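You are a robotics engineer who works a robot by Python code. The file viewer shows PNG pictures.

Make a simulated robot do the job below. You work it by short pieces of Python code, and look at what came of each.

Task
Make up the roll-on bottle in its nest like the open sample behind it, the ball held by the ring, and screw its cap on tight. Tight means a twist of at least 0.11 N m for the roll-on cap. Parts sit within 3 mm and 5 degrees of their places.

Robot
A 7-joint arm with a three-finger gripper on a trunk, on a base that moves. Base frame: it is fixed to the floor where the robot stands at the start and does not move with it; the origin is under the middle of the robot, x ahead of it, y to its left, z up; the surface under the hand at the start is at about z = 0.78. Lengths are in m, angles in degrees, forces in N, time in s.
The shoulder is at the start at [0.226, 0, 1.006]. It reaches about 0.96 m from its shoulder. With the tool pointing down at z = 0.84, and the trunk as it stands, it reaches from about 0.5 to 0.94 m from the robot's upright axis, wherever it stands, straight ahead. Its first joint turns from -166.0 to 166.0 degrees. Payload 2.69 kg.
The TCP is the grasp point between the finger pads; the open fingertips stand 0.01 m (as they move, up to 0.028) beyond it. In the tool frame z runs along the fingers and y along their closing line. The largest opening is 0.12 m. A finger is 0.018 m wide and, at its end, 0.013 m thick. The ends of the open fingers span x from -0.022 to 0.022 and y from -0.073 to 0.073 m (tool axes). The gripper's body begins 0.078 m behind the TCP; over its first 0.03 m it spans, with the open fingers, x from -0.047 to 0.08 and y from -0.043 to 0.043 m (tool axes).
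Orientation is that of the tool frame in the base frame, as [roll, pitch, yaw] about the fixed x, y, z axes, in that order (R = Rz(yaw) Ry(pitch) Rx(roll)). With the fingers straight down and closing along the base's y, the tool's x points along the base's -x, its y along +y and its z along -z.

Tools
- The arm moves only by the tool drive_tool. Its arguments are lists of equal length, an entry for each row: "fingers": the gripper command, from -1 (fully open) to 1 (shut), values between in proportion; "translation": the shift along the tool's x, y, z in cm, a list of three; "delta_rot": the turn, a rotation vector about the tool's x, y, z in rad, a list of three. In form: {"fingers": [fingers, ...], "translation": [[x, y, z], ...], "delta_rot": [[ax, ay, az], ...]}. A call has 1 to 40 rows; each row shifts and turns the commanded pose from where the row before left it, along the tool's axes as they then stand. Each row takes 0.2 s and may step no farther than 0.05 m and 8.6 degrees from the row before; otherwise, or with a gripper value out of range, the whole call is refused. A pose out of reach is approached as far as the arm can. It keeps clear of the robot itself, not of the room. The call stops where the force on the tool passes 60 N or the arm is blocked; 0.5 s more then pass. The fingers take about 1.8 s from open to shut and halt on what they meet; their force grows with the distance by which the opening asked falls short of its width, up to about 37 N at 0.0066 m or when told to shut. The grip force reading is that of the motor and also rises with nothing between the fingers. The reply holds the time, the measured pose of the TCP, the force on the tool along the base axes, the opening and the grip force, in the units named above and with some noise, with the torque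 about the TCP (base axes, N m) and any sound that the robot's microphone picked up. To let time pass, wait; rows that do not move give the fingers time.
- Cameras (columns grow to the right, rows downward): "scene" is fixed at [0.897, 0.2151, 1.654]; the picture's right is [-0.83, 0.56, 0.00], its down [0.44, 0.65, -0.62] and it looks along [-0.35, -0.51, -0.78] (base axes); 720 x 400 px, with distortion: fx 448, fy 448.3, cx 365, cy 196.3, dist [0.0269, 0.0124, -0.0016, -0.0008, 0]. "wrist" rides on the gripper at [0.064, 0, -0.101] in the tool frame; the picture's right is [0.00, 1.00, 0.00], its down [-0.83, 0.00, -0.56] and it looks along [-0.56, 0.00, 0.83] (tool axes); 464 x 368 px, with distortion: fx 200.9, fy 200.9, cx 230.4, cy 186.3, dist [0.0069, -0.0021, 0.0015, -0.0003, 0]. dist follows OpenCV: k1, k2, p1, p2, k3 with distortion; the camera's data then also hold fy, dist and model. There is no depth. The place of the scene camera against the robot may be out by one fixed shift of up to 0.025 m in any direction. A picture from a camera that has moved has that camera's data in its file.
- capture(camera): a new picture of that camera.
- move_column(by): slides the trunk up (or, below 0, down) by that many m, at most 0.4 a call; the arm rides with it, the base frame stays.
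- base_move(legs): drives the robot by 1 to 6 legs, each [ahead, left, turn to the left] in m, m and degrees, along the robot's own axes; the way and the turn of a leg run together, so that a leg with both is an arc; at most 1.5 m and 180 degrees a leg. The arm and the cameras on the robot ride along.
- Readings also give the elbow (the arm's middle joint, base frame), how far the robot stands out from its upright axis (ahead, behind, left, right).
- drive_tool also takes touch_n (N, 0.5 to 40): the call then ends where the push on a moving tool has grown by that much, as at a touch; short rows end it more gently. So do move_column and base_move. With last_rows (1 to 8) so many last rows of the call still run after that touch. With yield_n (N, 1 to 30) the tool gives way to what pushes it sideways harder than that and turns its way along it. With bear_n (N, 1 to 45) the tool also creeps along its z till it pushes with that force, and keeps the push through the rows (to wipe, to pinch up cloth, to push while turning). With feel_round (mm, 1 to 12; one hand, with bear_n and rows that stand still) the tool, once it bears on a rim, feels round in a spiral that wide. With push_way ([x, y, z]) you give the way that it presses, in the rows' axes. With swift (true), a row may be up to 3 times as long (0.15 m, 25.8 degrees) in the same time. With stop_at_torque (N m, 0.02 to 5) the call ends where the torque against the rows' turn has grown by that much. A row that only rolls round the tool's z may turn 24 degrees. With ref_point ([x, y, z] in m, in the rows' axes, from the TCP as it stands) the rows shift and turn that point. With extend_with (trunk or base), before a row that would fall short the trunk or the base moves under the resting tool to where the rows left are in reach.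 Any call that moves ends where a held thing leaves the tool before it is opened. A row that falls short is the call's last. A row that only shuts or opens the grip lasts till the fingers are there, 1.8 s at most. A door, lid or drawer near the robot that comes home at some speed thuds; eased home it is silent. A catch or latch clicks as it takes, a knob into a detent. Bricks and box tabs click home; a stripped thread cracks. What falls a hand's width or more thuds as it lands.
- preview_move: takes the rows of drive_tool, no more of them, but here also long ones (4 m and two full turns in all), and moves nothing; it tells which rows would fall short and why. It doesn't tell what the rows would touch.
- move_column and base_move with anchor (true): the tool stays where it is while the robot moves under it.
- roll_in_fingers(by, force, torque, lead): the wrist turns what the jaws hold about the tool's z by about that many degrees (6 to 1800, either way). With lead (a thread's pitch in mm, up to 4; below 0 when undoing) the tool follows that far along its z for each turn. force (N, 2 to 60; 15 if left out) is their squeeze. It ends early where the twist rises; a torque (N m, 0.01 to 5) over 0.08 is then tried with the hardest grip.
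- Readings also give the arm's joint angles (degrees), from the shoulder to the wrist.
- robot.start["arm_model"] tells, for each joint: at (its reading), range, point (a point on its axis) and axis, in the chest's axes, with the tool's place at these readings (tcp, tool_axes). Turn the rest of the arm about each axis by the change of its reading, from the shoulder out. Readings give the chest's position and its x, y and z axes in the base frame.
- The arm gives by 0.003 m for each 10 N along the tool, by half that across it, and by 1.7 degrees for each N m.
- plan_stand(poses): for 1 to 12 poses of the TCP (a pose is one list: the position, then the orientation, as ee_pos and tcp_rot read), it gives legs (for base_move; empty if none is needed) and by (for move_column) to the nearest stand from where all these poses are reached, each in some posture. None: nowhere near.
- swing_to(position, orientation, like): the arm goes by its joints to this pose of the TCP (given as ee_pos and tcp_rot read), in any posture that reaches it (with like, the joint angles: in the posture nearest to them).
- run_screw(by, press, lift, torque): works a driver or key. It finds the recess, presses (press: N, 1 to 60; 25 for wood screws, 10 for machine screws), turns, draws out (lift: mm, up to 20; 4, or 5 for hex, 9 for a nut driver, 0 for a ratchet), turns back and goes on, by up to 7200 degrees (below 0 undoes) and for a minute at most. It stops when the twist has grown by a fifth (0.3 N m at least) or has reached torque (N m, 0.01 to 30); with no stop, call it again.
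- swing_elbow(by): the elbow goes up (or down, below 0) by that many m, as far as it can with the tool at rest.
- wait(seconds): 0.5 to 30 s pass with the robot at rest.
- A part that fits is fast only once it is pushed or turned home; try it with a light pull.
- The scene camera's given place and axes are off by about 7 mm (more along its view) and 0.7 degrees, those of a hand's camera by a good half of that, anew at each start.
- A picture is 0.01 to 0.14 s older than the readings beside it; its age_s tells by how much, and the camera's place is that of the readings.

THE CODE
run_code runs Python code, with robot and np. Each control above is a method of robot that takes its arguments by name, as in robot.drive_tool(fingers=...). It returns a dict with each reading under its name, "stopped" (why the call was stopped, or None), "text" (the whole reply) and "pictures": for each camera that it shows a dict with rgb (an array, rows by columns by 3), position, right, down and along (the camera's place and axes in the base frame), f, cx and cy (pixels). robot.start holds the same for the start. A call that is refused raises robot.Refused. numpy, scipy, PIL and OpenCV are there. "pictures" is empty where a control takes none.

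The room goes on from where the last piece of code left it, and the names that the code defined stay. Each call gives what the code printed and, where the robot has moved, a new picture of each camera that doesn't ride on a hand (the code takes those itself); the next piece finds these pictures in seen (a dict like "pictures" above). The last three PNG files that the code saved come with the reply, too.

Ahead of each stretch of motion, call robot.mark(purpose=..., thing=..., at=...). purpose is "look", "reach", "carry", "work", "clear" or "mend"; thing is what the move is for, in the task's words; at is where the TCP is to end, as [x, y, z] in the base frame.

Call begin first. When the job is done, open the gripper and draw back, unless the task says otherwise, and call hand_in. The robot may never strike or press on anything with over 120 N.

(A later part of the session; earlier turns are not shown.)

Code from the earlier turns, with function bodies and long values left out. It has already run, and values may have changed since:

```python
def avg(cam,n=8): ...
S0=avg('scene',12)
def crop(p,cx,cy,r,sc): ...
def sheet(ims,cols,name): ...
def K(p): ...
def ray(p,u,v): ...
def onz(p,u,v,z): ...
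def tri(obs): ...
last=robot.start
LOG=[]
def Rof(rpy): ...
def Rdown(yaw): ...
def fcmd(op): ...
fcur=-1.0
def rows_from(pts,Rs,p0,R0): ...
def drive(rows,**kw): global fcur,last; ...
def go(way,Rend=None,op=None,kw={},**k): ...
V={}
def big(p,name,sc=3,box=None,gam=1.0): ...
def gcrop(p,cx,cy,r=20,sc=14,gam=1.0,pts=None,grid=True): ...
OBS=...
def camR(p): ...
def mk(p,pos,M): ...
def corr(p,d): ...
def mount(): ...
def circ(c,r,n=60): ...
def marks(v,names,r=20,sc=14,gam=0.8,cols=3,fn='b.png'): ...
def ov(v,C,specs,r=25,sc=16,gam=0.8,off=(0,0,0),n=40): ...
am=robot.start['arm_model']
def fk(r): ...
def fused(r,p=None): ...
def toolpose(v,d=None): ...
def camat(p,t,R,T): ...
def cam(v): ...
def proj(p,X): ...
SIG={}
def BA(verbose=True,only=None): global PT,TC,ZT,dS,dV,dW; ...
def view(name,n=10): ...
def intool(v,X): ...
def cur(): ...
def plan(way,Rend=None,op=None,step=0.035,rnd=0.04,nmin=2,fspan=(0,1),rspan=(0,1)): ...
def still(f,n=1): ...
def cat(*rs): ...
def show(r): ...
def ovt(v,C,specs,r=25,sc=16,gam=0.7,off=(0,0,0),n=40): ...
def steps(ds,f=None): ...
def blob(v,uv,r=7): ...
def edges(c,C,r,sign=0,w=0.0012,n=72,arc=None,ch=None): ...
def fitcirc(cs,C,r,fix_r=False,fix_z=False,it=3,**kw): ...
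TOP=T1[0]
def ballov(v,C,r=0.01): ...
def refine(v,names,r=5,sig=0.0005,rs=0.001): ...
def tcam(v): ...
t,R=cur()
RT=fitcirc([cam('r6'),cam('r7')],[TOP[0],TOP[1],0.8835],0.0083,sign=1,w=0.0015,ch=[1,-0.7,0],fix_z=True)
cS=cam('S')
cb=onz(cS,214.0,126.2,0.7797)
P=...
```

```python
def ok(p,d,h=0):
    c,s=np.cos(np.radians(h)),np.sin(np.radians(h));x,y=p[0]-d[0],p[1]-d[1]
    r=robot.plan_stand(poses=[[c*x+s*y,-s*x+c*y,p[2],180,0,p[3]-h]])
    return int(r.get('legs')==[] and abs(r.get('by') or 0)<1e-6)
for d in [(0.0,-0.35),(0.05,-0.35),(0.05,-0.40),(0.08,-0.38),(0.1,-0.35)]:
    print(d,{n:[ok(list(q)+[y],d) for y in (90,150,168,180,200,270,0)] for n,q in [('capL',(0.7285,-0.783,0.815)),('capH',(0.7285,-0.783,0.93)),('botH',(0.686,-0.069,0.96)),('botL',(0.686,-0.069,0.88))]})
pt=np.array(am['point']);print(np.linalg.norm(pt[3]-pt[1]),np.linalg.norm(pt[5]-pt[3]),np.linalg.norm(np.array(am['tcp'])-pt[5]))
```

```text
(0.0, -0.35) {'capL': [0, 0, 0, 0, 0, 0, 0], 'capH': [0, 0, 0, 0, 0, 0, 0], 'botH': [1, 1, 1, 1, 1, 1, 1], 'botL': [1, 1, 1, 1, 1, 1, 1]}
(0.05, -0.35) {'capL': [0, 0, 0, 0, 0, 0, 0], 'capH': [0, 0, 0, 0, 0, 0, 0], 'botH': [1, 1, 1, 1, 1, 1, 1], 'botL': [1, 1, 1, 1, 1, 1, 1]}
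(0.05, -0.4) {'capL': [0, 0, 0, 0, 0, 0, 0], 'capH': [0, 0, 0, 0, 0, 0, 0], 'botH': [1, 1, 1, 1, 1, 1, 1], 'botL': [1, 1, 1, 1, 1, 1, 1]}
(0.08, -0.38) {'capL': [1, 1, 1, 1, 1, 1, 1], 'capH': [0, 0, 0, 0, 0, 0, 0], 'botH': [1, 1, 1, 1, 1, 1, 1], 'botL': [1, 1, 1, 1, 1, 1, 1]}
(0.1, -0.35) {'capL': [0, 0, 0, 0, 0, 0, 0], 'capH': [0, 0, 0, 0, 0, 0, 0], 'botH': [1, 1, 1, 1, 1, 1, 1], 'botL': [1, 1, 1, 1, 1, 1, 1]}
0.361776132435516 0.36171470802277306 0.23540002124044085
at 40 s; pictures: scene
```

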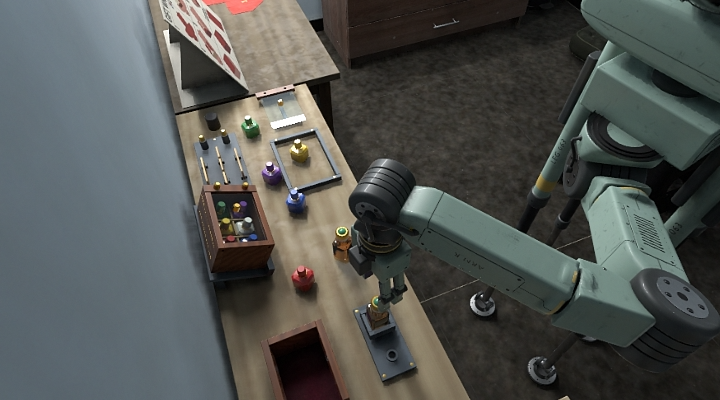

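```python
robot.mark(purpose='reach',thing='roll-on cap',at=[0.7285,-0.783,0.82])
r=robot.base_move(legs=[[0.06,-0.41,0]]);last=r;LOG.append(r);print(r['text'])
p=view('c0');t,R=toolpose('c0');print(t,R.as_euler('xyz',degrees=True),fk(r)[0])
big(p,'a.png',3,None,0.7)
PT['cap']=np.array([0.7283,-0.783,0.8177])
marks('c0',['pur','fs2','fc2','blue','red','samp','cap'],r=15,sc=14,cols=4,fn='b.png')
```

```text
time_s: 44.0
ee_pos: [0.7461, -0.4769, 0.9597]
tcp_rot: [179.8, 0.0, 179.7]
wrist_force: [-0.1, 0.5, -0.5]
torque: [-0.02, 0.01, 0.01]
opening: 0.0544
grip_force: 0.1
joint angles: [-45.9, 106.6, 74.5, 103.3, 70.1, 100.8, 118.7]
elbow: [0.549, -0.1848, 1.116]
trunk travel left (down, up): [-0.583, 0.031]
robot x, y, heading: [0.0616, -0.4075, -0.0]
stands out: [0.735, 0.306, 0.306, 0.306]
chest position: [0.1862, -0.4073, 1.006]
chest axes: [[1.0, -0.0012, 0.0001], [0.0012, 1.0, -0.0002], [-0.0001, 0.0002, 1.0]]
[ 0.7456 -0.4776  0.9603] [179.7382   0.0062 179.6836] [ 0.7456 -0.4781  0.9605]
pur [184.3  51.3]
fs2 [257.1  18.1]
fc2 [256.5  38.9]
blue [302.3  41.9]
red [449.7 132.6]
at 44 s; pictures: scene, a.png, b.png
```

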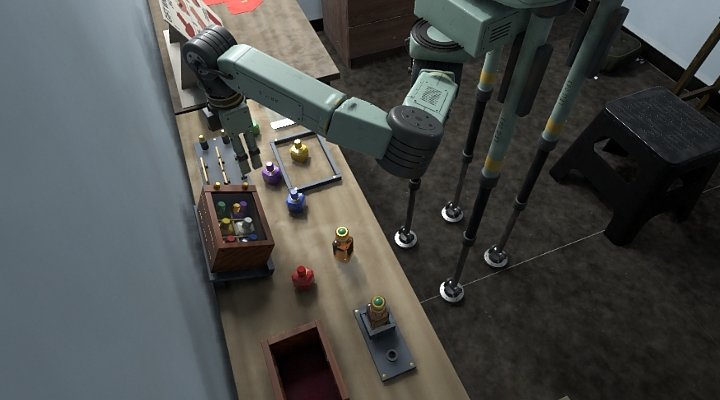

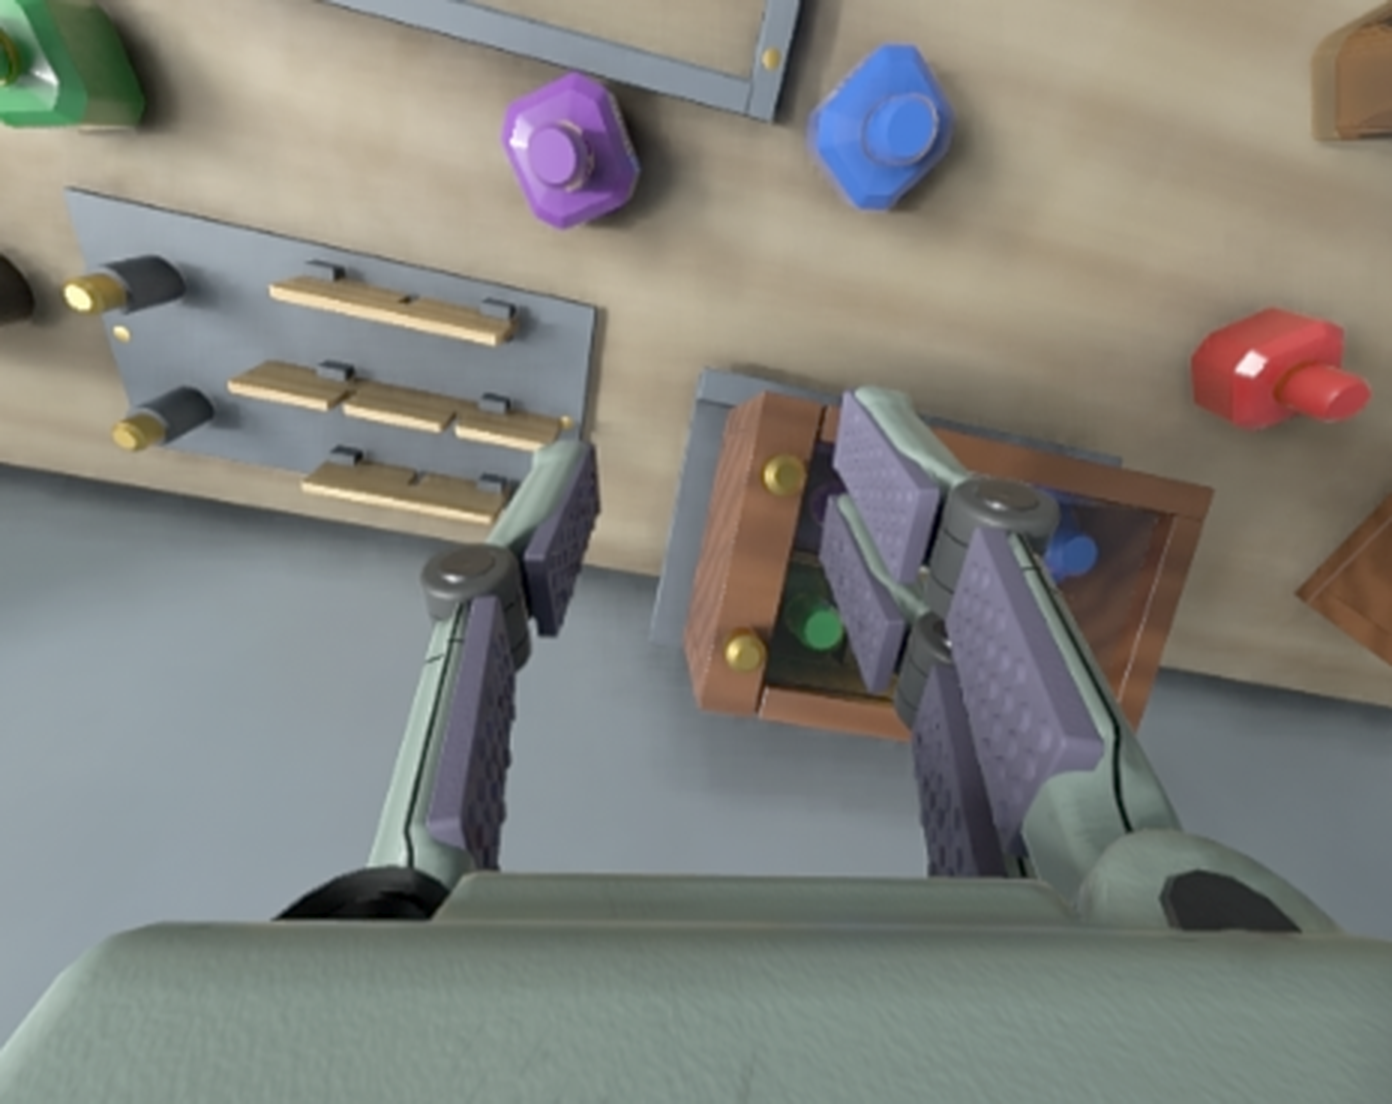

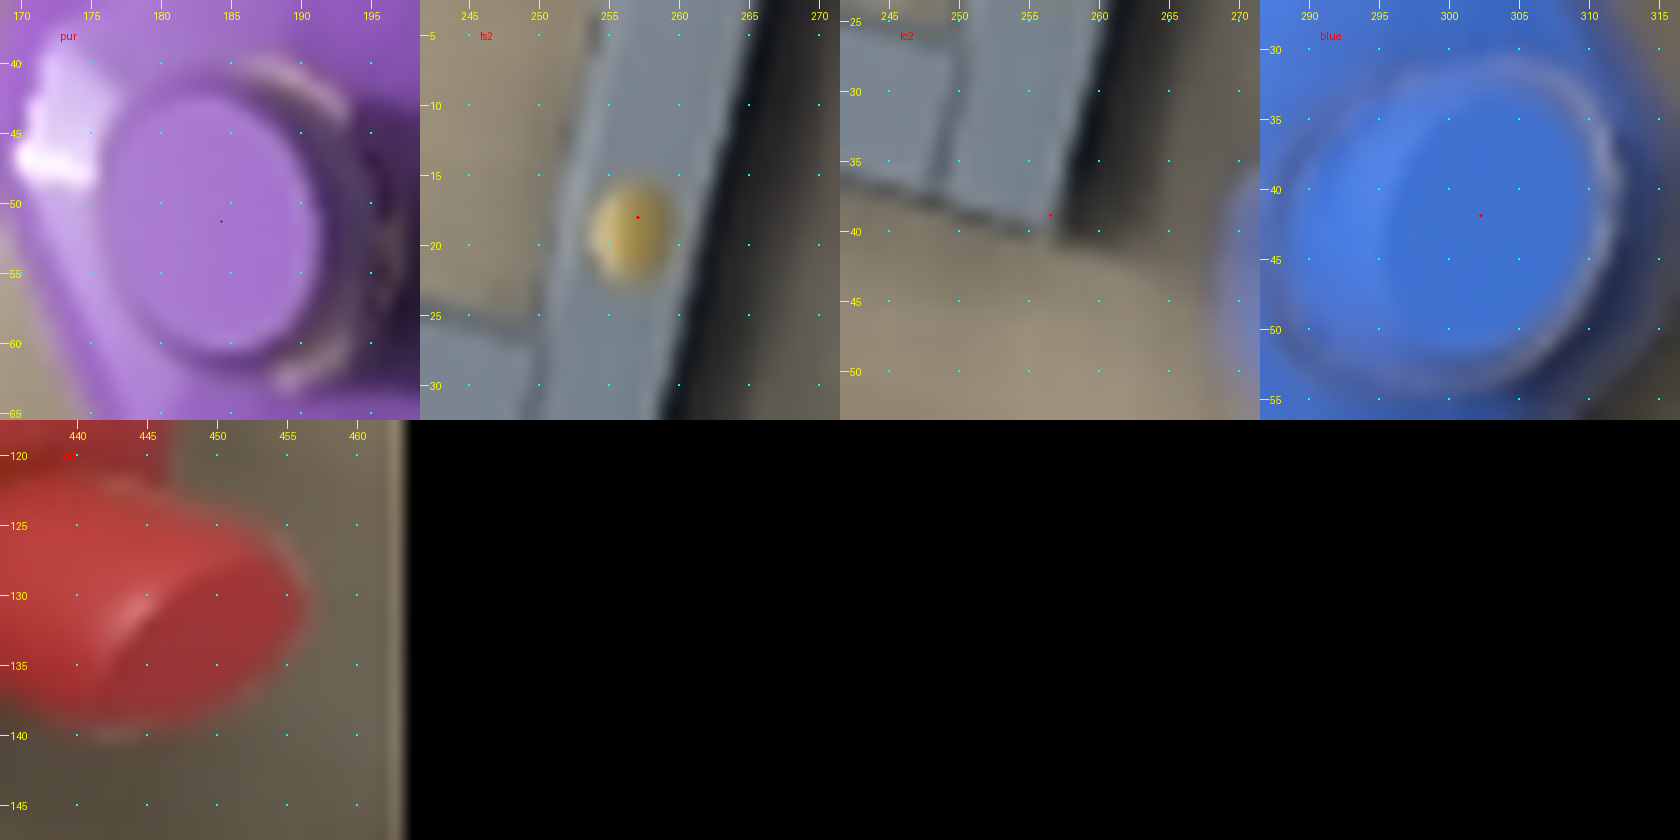

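```python
rows=plan([[0.734,-0.62,0.95],[0.730,-0.755,0.885]],Rdown(170),0.052,step=0.04,rnd=0.07)
print(robot.preview_move(**rows)['text'])
drive(rows)
p=view('c1');t,R=toolpose('c1');print(t,R.as_euler('xyz',degrees=True))
big(p,'a.png',3,None,0.7)
sheet([ov('c1',PT['cap'],[(0,0.0165),(-0.038,0.0165)],32,12,0.6,off=(0,0,-0.015)),ov('c1',PT['cap'],[],32,12,0.6,off=(0,0,-0.015))],2,'b.png')
```

```text
every row is in reach
time_s: 46.5 | ee_pos: [0.7314, -0.7531, 0.885] | tcp_rot: [-180.0, 0.0, 170.4] | wrist_force: [0.6, 0.0, 0.2] | torque: [0.02, 0.01, 0.0] | opening: 0.0515 | grip_force: 0.1 | joint angles: [-6.1, 103.4, 87.6, 85.8, 76.8, 93.3, 109.2] | joints allow a turn about the tool's z of: [60.0, -290.0]
[ 0.7312 -0.7546  0.8846] [179.9997  -0.0025 170.3504]
at 47 s; pictures: scene, a.png, b.png
```

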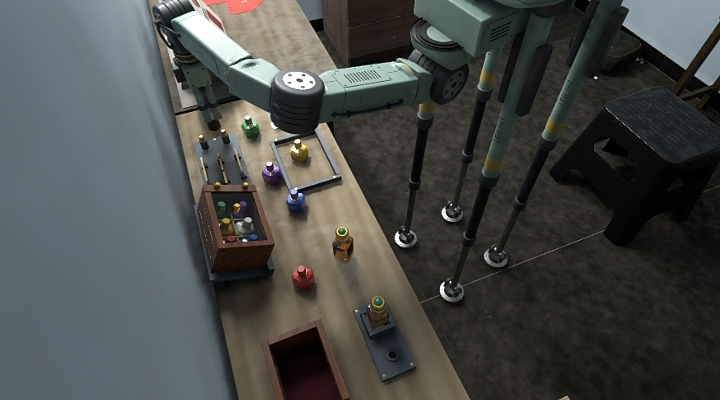

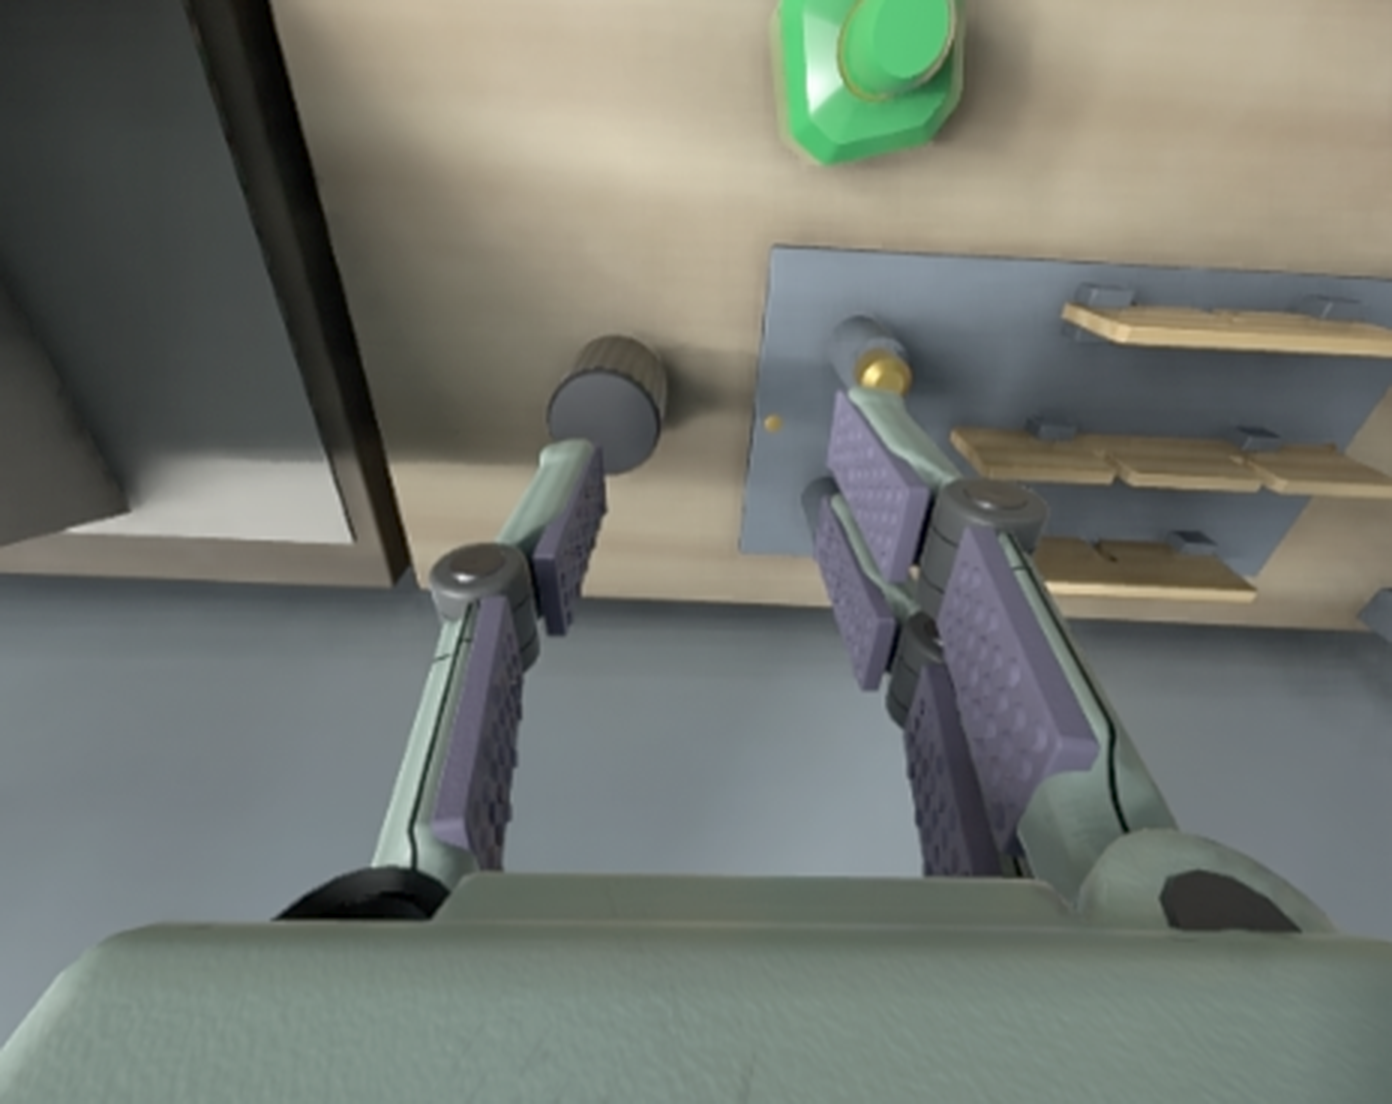

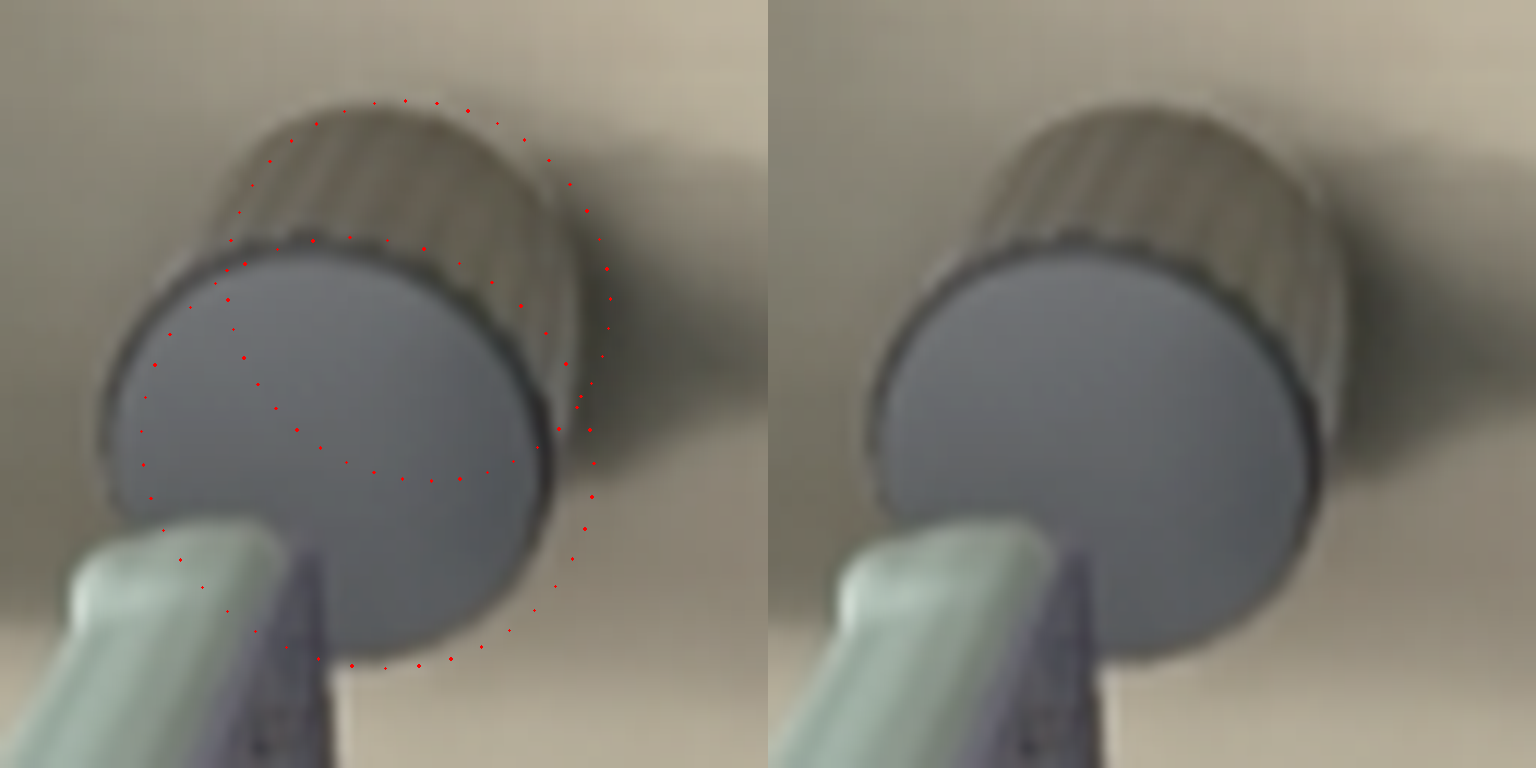

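```python
c1=cam('c1')
sc=tri([(cS,183,107),(c1,117.3,180.3)]);print('sign base corner',sc)
zs=sc[0][2];a=onz(c1,117.3,180.3,zs);b=onz(c1,60,0,zs);d=(b-a)/np.linalg.norm(b-a);nn=np.array([d[1],-d[0],0]);nn*=np.sign(nn[1]);print(a,b,nn,(PT['cap']-a)@nn)
for uv in [(163,16),(168,26),(248,93)]:
    o,dd=ray(cS,*uv);print(o+dd*((a-o)@nn)/(dd@nn))
for z in (0.8157,0.8177,0.8197):
    C0=onz(c1,*proj(c1,PT['cap'])[0]+[-3.5,-0.3],z)
    print('top',fitcirc([c1],C0,0.0165,sign=1,w=0.001,fix_z=True,arc=lambda a:not(290<a<360)))
print('bottom',fitcirc([c1],[0.728,-0.786,0.7797],0.0165,sign=1,w=0.0015,fix_z=True,fix_r=True,arc=lambda a:130<a<230))
OBS['ps']={'c0':blob('c0',(40.3,110.7),5),'c1':blob('c1',(257,140.7),5),'S':(214.2,138.8)};print(OBS['ps'],tri([(cam(v),*uv) for v,uv in OBS['ps'].items()]))
print('knob',tri([(cam('c0'),26,98),(c1,294.5,125.5),(cS,222.5,130)]))
print('wall',onz(c1,200,200,0.7797))
big(seen['scene'],'a.png',6,(130,0,330,160),0.7)
```

```text
sign base corner (array([ 0.7709, -0.9026,  0.7847]), [np.float64(0.0005114873271163174), np.float64(0.0005114873271163783)])
[ 0.7714 -0.9031  0.7847] [ 0.6156 -0.8698  0.7847] [0.2095 0.9778 0.    ] 0.10845990333604512
[ 0.7317 -0.8946  1.0506]
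[ 0.7294 -0.8942  1.0243]
[ 0.5894 -0.8642  0.7774]
top (array([ 0.7284, -0.7863,  0.8157]), np.float64(0.01680233355316898), np.float64(0.10392871078613446), 57)
top (array([ 0.7276, -0.7859,  0.8177]), np.float64(0.016606395730089953), np.float64(0.10276688602584709), 57)
top (array([ 0.7269, -0.7854,  0.8197]), np.float64(0.016406022870858974), np.float64(0.10117341267826263), 57)
bottom (array([ 0.7281, -0.786 ,  0.7797]), np.float64(0.01649999999907905), np.float64(0.06608588155482265), 19)
{'c0': (np.float64(39.95605431912486), np.float64(110.8047906450396)), 'c1': (np.float64(257.11405622489957), np.float64(140.67550200803214)), 'S': (214.2, 138.8)} (array([ 0.7483, -0.7348,  0.7842]), [np.float64(0.000569504903119523), np.float64(0.0004889267576908113), np.float64(0.0006668906666794597)])
knob (array([ 0.7247, -0.7069,  0.8247]), [np.float64(0.0002703359554705365), np.float64(0.00032101596409711146), np.float64(0.0004463302811906161)])
wall [ 0.8195 -0.815   0.7797]
at 47 s; pictures: a.png
```

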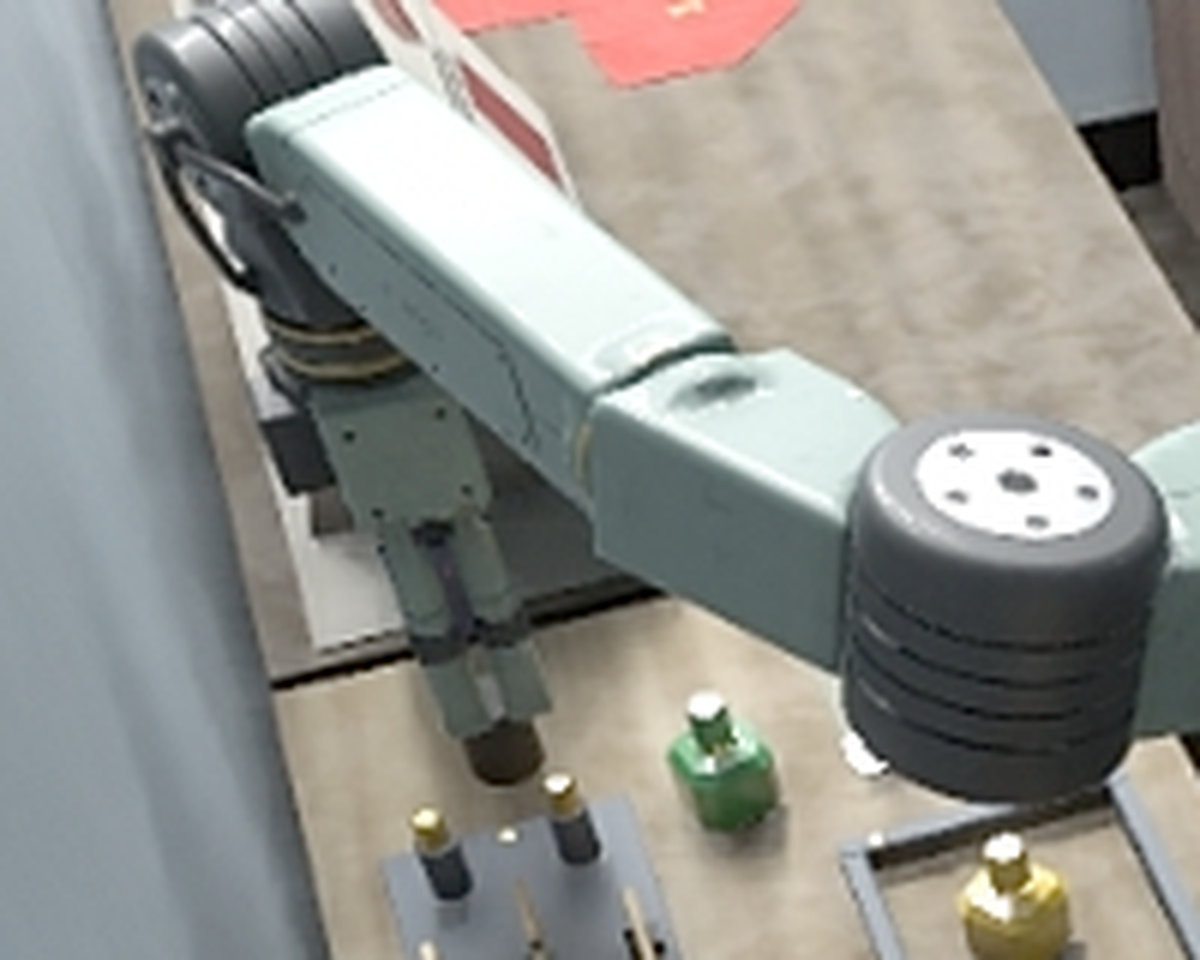

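```python
CP=np.array([0.728,-0.7861,0.8167]);PT['cap']=CP
robot.mark(purpose='reach',thing='roll-on cap',at=[CP[0],CP[1],0.8233])
go([[CP[0],CP[1]-0.0003,0.868],[CP[0],CP[1]-0.0003,0.8233]],Rdown(170),0.047,step=0.02,rnd=0.018,rspan=(0,0.5))
p=view('c2');t,R=toolpose('c2');x=intool('c2',CP);print(t,R.as_euler('xyz',degrees=True),x)
Ct=fitcirc([tcam('c2')],x,0.0167,sign=1,w=0.0015,fix_z=True);print(Ct)
if np.hypot(*Ct[0][:2])<0.002:
    drive(still(1))
    p=view('c3');t,R=toolpose('c3');x=intool('c3',CP);print(t,R.as_euler('xyz',degrees=True),x)
    sheet([ovt('c2',Ct[0],[(0,0.0167),(0.037,0.0165)],36,11,0.6,off=(0,0,0.012)),ovt('c3',[0,0.0004,x[2]],[(0,0.0167),(0.037,0.0165)],36,11,0.6,off=(0,0,0.012))],2,'b.png')
```

```text
time_s: 48.1 | ee_pos: [0.728, -0.7859, 0.8228] | tcp_rot: [-180.0, 0.0, 169.9] | wrist_force: [-0.3, -0.2, -1.0] | torque: [-0.01, 0.01, 0.02] | opening: 0.0484 | grip_force: 0.0 | joint angles: [-1.3, 98.8, 92.1, 83.3, 80.9, 88.9, 108.3] | joints allow a turn about the tool's z of: [60.0, -290.0]
[ 0.7282 -0.7869  0.8236] [-179.9848   -0.0583  169.8487] [0.0003 0.0008 0.0069]
(array([0.0003, 0.0007, 0.0069]), np.float64(0.016743642057469865), np.float64(0.15334898110488418), 68)
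time_s: 49.1 | ee_pos: [0.7279, -0.786, 0.8229] | tcp_rot: [-179.9, 0.0, 169.8] | wrist_force: [-0.2, -0.5, -0.4] | mean force: [0.07, 0.21, -0.02] | torque: [-0.01, -0.01, 0.01] | opening: 0.0327 | grip_force: 37.0 | joint angles: [-1.3, 98.8, 92.1, 83.3, 80.9, 88.9, 108.3] | joints allow a turn about the tool's z of: [60.0, -290.0]
[ 0.7281 -0.7869  0.8236] [-179.9497   -0.0578  169.8114] [0.0003 0.0008 0.0069]
at 49 s; pictures: scene, b.png
```

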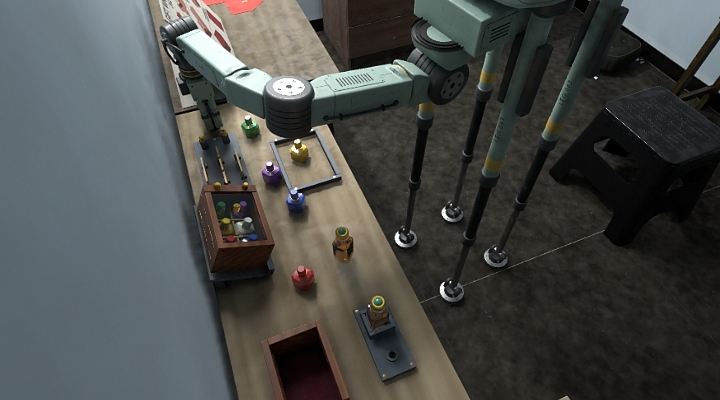

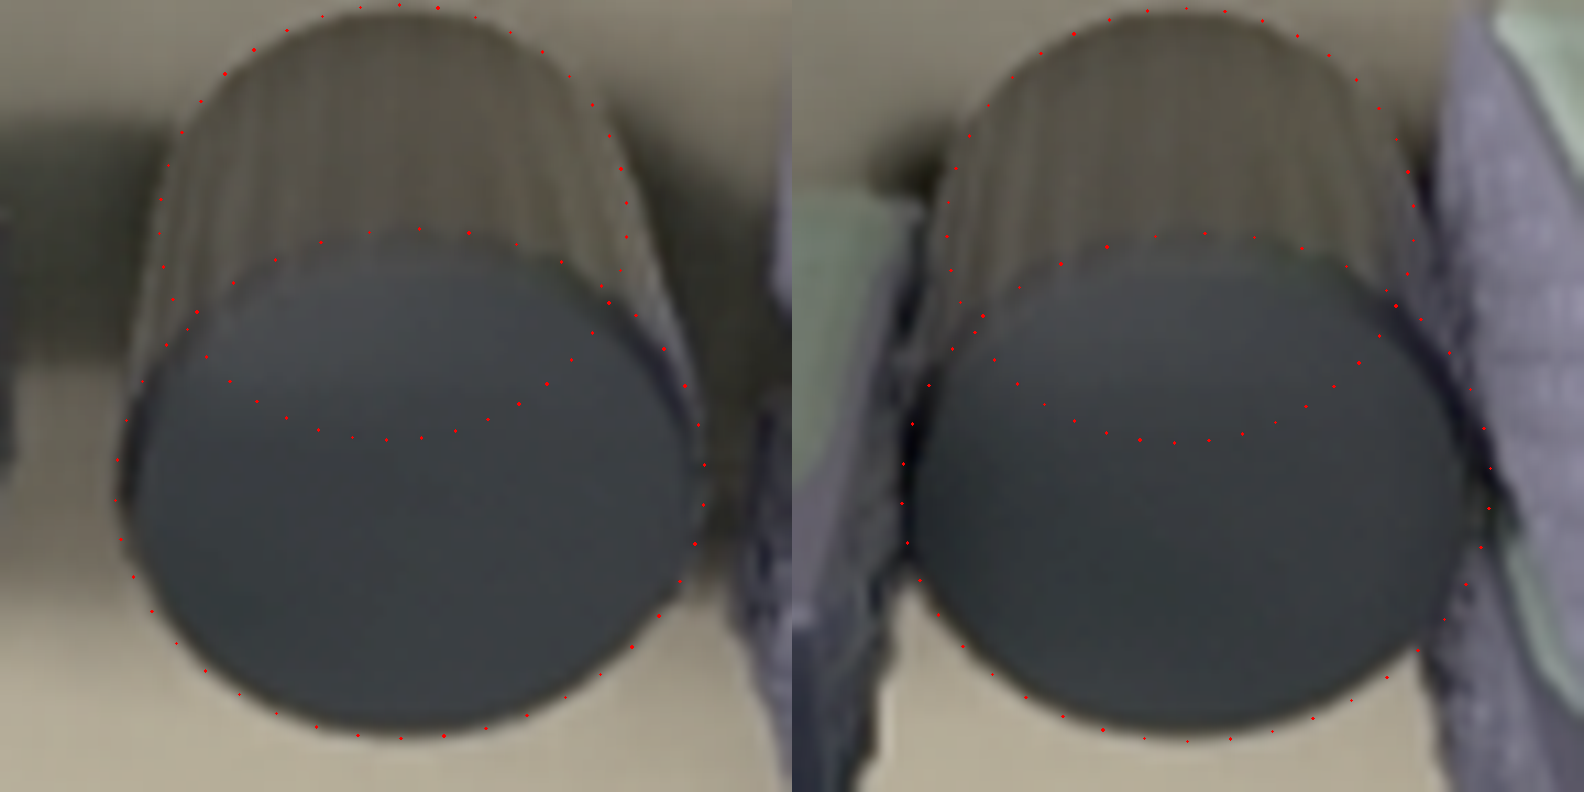

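```python
def plan_turn(way,yaw0,yaw1,n,rnd=0.05,w=None):
    p0,R0=cur()
    W=[p0]+[np.array(x,float) for x in way];P=[W[0]]
    for i in range(1,len(W)-1):
        a,b,c=W[i-1],W[i],W[i+1];la,lc=np.linalg.norm(a-b),np.linalg.norm(c-b)
        A=b+(a-b)/la*min(rnd,la*0.5);C=b+(c-b)/lc*min(rnd,lc*0.5)
        for t in np.linspace(0,1,12): P.append((1-t)**2*A+2*t*(1-t)*b+t*t*C)
    P.append(W[-1]);P=np.array(P);s=np.r_[0,np.cumsum(np.linalg.norm(np.diff(P,axis=0),axis=1))]
    i=np.arange(n);vel=np.minimum(1,np.minimum((i+0.7)/min(4,n/2),(n-i-0.3)/min(7,n/2)));u=np.cumsum(vel)/vel.sum()
    pts=np.stack([np.interp(u*s[-1],s,P[:,k]) for k in range(3)],1)
    w=vel if w is None else np.array(w,float);ys=yaw0+(yaw1-yaw0)*np.cumsum(w)/w.sum()
    T,D=rows_from(pts,[Rdown(y) for y in ys],p0,R0)
    print('max turn/row',np.degrees(np.abs(D).max()))
    return dict(fingers=[float(fcur)]*n,translation=T,delta_rot=D)
AX=np.array([0.6857,-0.0695])
i=np.arange(40);w=np.clip(np.minimum((i-1)/3,(40-i)/2),0,1)
rows=plan_turn([[CP[0],CP[1],0.93],[0.675,-0.60,0.965],[0.67,-0.3,0.97],[AX[0],AX[1],0.962]],170,170+305,40,0.06,w)
print(robot.preview_move(**rows)['text'])
```

```text
max turn/row 8.356188371526466
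every row is in reach
at 49 s; pictures: scene
```

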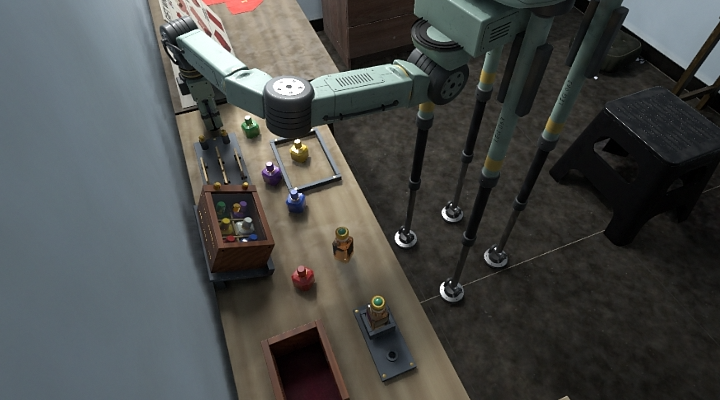

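```python
robot.mark(purpose='carry',thing='roll-on cap onto the bottle',at=[AX[0],AX[1],0.903])
drive(rows)
p=view('c4');t,R=toolpose('c4');print(t,R.as_euler('xyz',degrees=True))
big(p,'a.png',3,None,0.7)
marks('c4',['ns1','ns2','ns3','ns4','k1','k2','samp','red'],r=15,sc=14,cols=4,fn='b.png')
```

```text
time_s: 57.5 | ee_pos: [0.6863, -0.0701, 0.9614] | tcp_rot: [180.0, 0.0, 115.0] | wrist_force: [0.0, -0.1, 0.1] | torque: [-0.05, -0.02, 0.03] | opening: 0.0327 | grip_force: 36.8 | joint angles: [-88.9, 110.9, 82.0, 90.6, 68.8, 97.2, -119.7] | joints allow a turn about the tool's z of: [290.0, -10.0]
[ 0.6857 -0.0704  0.9621] [179.9941  -0.0333 115.049 ]
ns1 [201.7 118.4]
ns2 [234.4 142.4]
ns3 [272.3  13.8]
ns4 [307.3  52.7]
k1 [205.6 116.3]
k2 [231.6  77.7]
samp [159.7 233.4]
red [232.  232.1]
at 58 s; pictures: scene, a.png, b.png
```

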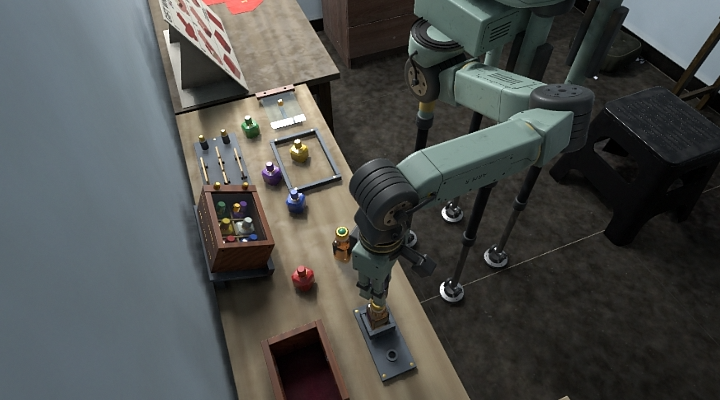

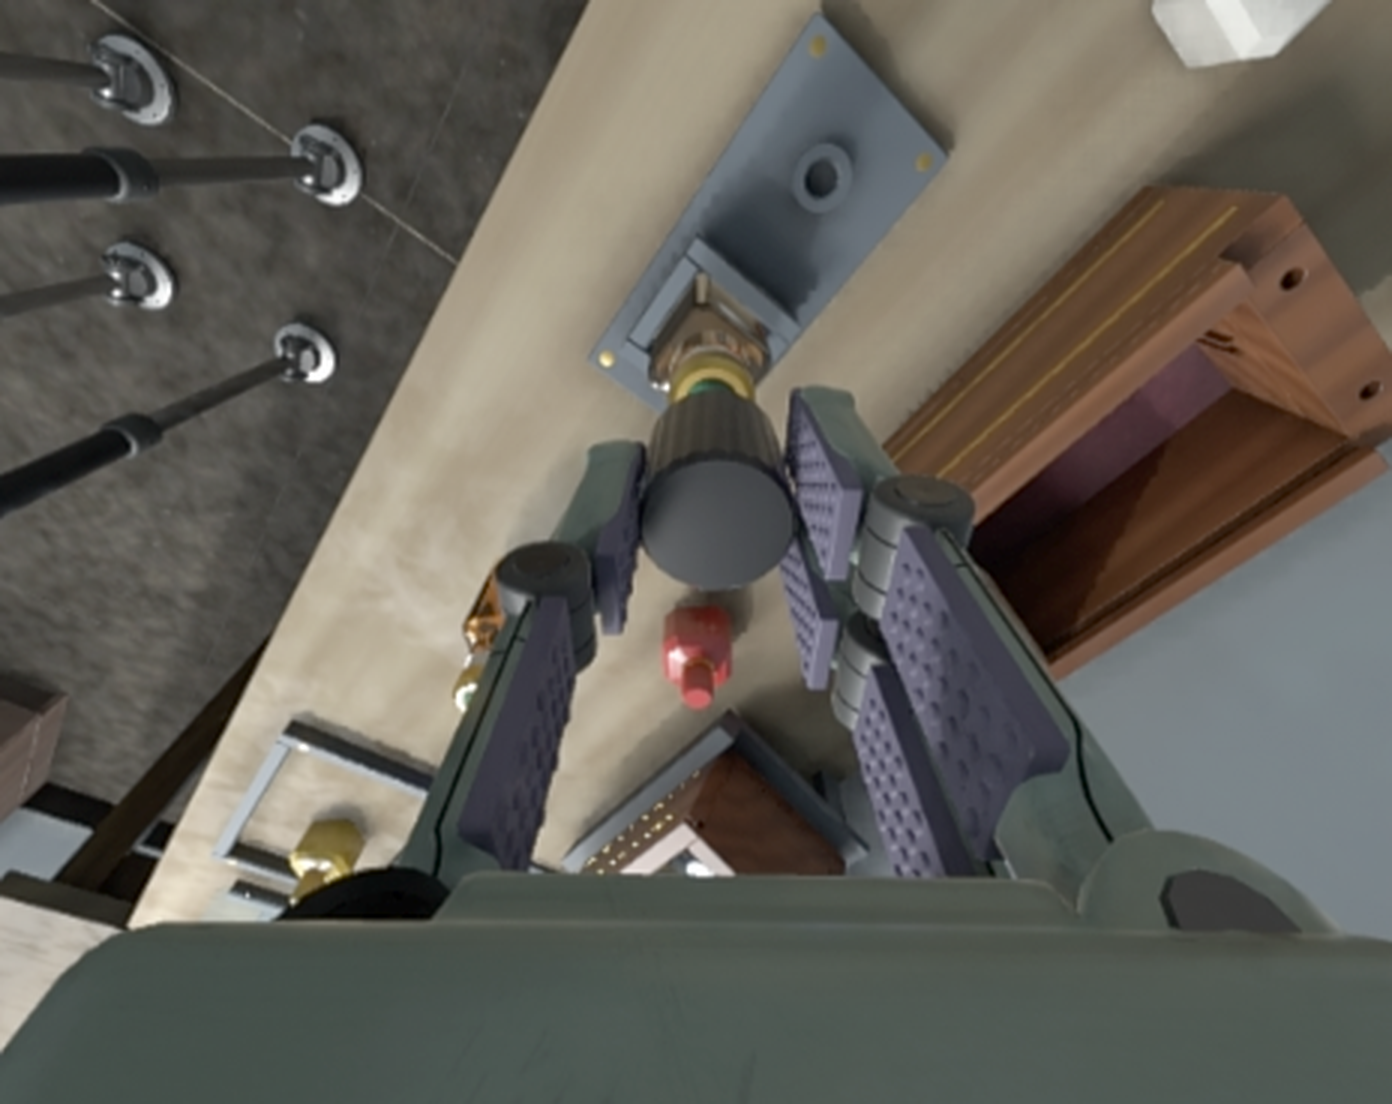

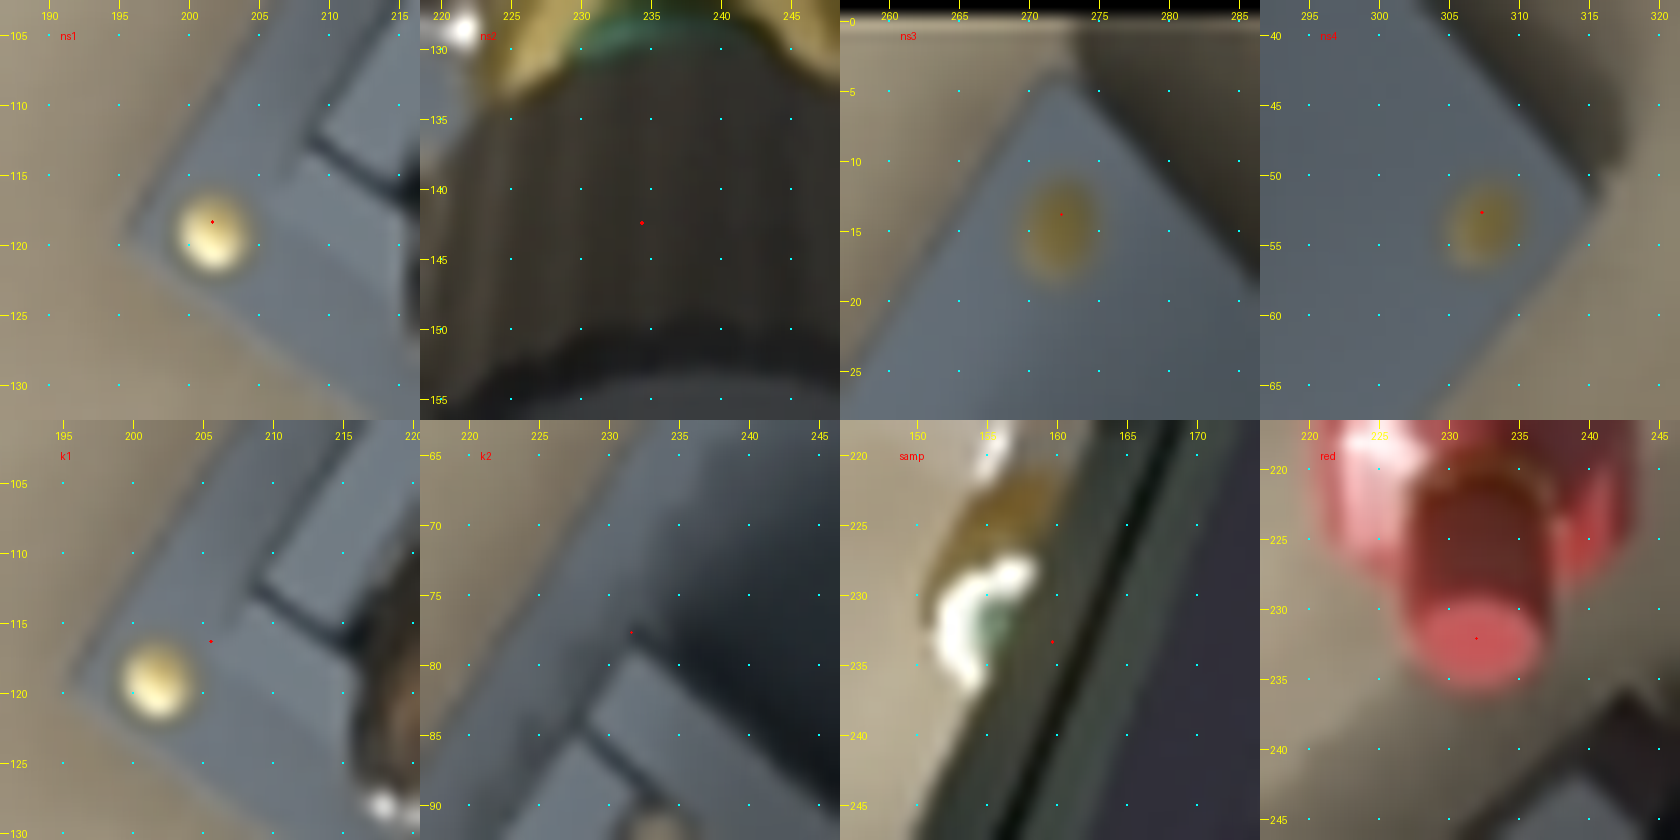

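```python
for n,uv in {'ns1':(201.6,119.2),'ns3':(272.2,15.0),'ns4':(307.4,53.6),'k2':(231.6,78.7),'red':(232.1,232.6)}.items(): OBS[n]['c4']=uv
for n,uv in {'pur':(183.9,51.4),'fs2':(256.7,19.2),'fc2':(256.7,40.0),'blue':(302.8,42.6),'red':(449.0,133.3)}.items(): OBS[n]['c0']=uv
for v in ('r6','r7'):
    for n,uv in refine(v,['ns1','ns2'] if v=='r6' else ['ns1','ns2','ns3'],5 if v=='r6' else 4).items(): OBS[n][v]=uv
for v in ('c0','c1','c4'): SIG[v]=np.array([2,2,1.2,1,1,1.5])
BA(only=['ns1','ns2','ns3','ns4'])
RT=fitcirc([cam('r6'),cam('r7')],[TOP[0],TOP[1],0.8835],0.0083,sign=1,w=0.0015,ch=[1,-0.7,0],fix_z=True);print(RT)
x=intool('c4',RT[0]);print('ring top in tool',x)
Cc=fitcirc([tcam('c4')],[0,0.0003,0.0069],0.0167,sign=1,w=0.0012,fix_z=True);print('cap in tool',Cc)
sheet([ovt('c4',x,[(0,0.0083),(0.0035,0.0137),(0.0105,0.0137),(0.0205,0.0125)],24,16,0.7,off=(0,0,0.01)),ovt('c4',Cc[0],[(0,0.0167),(0.037,0.0165)],36,11,0.6,off=(0,0,0.014)),ov('r7',RT[0],[(0,0.0083),(-0.0035,0.0137),(-0.0105,0.0137),(-0.0205,0.0125)],24,16,0.7,off=(0,0,-0.01))],2,'b.png')
```

```text
refined [-0.4  -0.13  0.1  -0.08  0.11 -0.14] [ 0.09 -0.11 -0.14  0.08]
refined [ 0.21 -0.08 -0.25 -0.14 -0.16 -0.16] [ 0.27  0.   -0.08  0.01 -0.15 -0.01]
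cost 29.763338777434846 dW [-0.005   0.0012  0.0002 -0.0051 -0.0049 -0.0038] sd [0.0002 0.0005 0.0008 0.0021 0.0015 0.0011] 
dS [-0.0044  0.0037  0.014  -0.0117 -0.0037  0.0028] 
pad [0.0089 0.0131 0.0467 0.0004 0.0022] ['h1', 'h2', 'start'] [0.027  0.0286 0.01  ] cam in tool [ 0.0644 -0.0047 -0.1014] [-0.5608 -0.0023  0.828 ] [0.0059 1.     0.0068]
ns1 [ 0.6501 -0.1003  0.7878] [0.0005 0.0003 0.001 ]
ns2 [ 0.705  -0.112   0.7873] [0.0006 0.0004 0.0014]
ns3 [0.6786 0.0326 0.788 ] [0.0005 0.0005 0.0013]
ns4 [0.7327 0.0208 0.7883] [0.0007 0.0005 0.0014]
{'start': [0.1, -0.0, 0.5, -0.5, -0.2, -0.3], 'h1': [-0.1, -0.1, -0.2, -0.2, 0.1, -0.1], 'h2': [0.4, 0.0, -0.2, 0.0, -0.2, 0.1], 'm1': [-0.0, 0.3, -0.1, 0.2, 0.1, 0.1], 'm2': [0.2, -0.1, 0.0, 0.1, 0.0, 0.1], 'm6': [0.0, 0.3, -0.1, 0.1, -0.0, -0.0], 'b1': [-0.1, -0.4, 0.6, -0.3, -0.0, 0.1], 'r6': [-0.3, -0.1, 0.0, -0.1, 0.1, -0.1], 'r7': [0.2, -0.0, -0.1, -0.1, -0.1, -0.1], 'c0': [-0.2, 0.1, -0.0, 0.1, 0.1, 1.3], 'c1': [-0.4, -0.1, -0.1, -0.0, 0.0, 0.0], 'c4': [-0.4, 0.8, -0.1, 0.1, 0.0, -0.2]}
[('pad', 'h1', [-0.1, 1.0])]
(array([ 0.6856, -0.0693,  0.8835]), np.float64(0.008386066790343377), np.float64(0.14312447903475425), 142)
ring top in tool [0.0001 0.0003 0.0785]
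cap in tool (array([0.0002, 0.0001, 0.0069]), np.float64(0.01686260128181643), np.float64(0.1268499572698832), 64)
at 58 s; pictures: b.png
```

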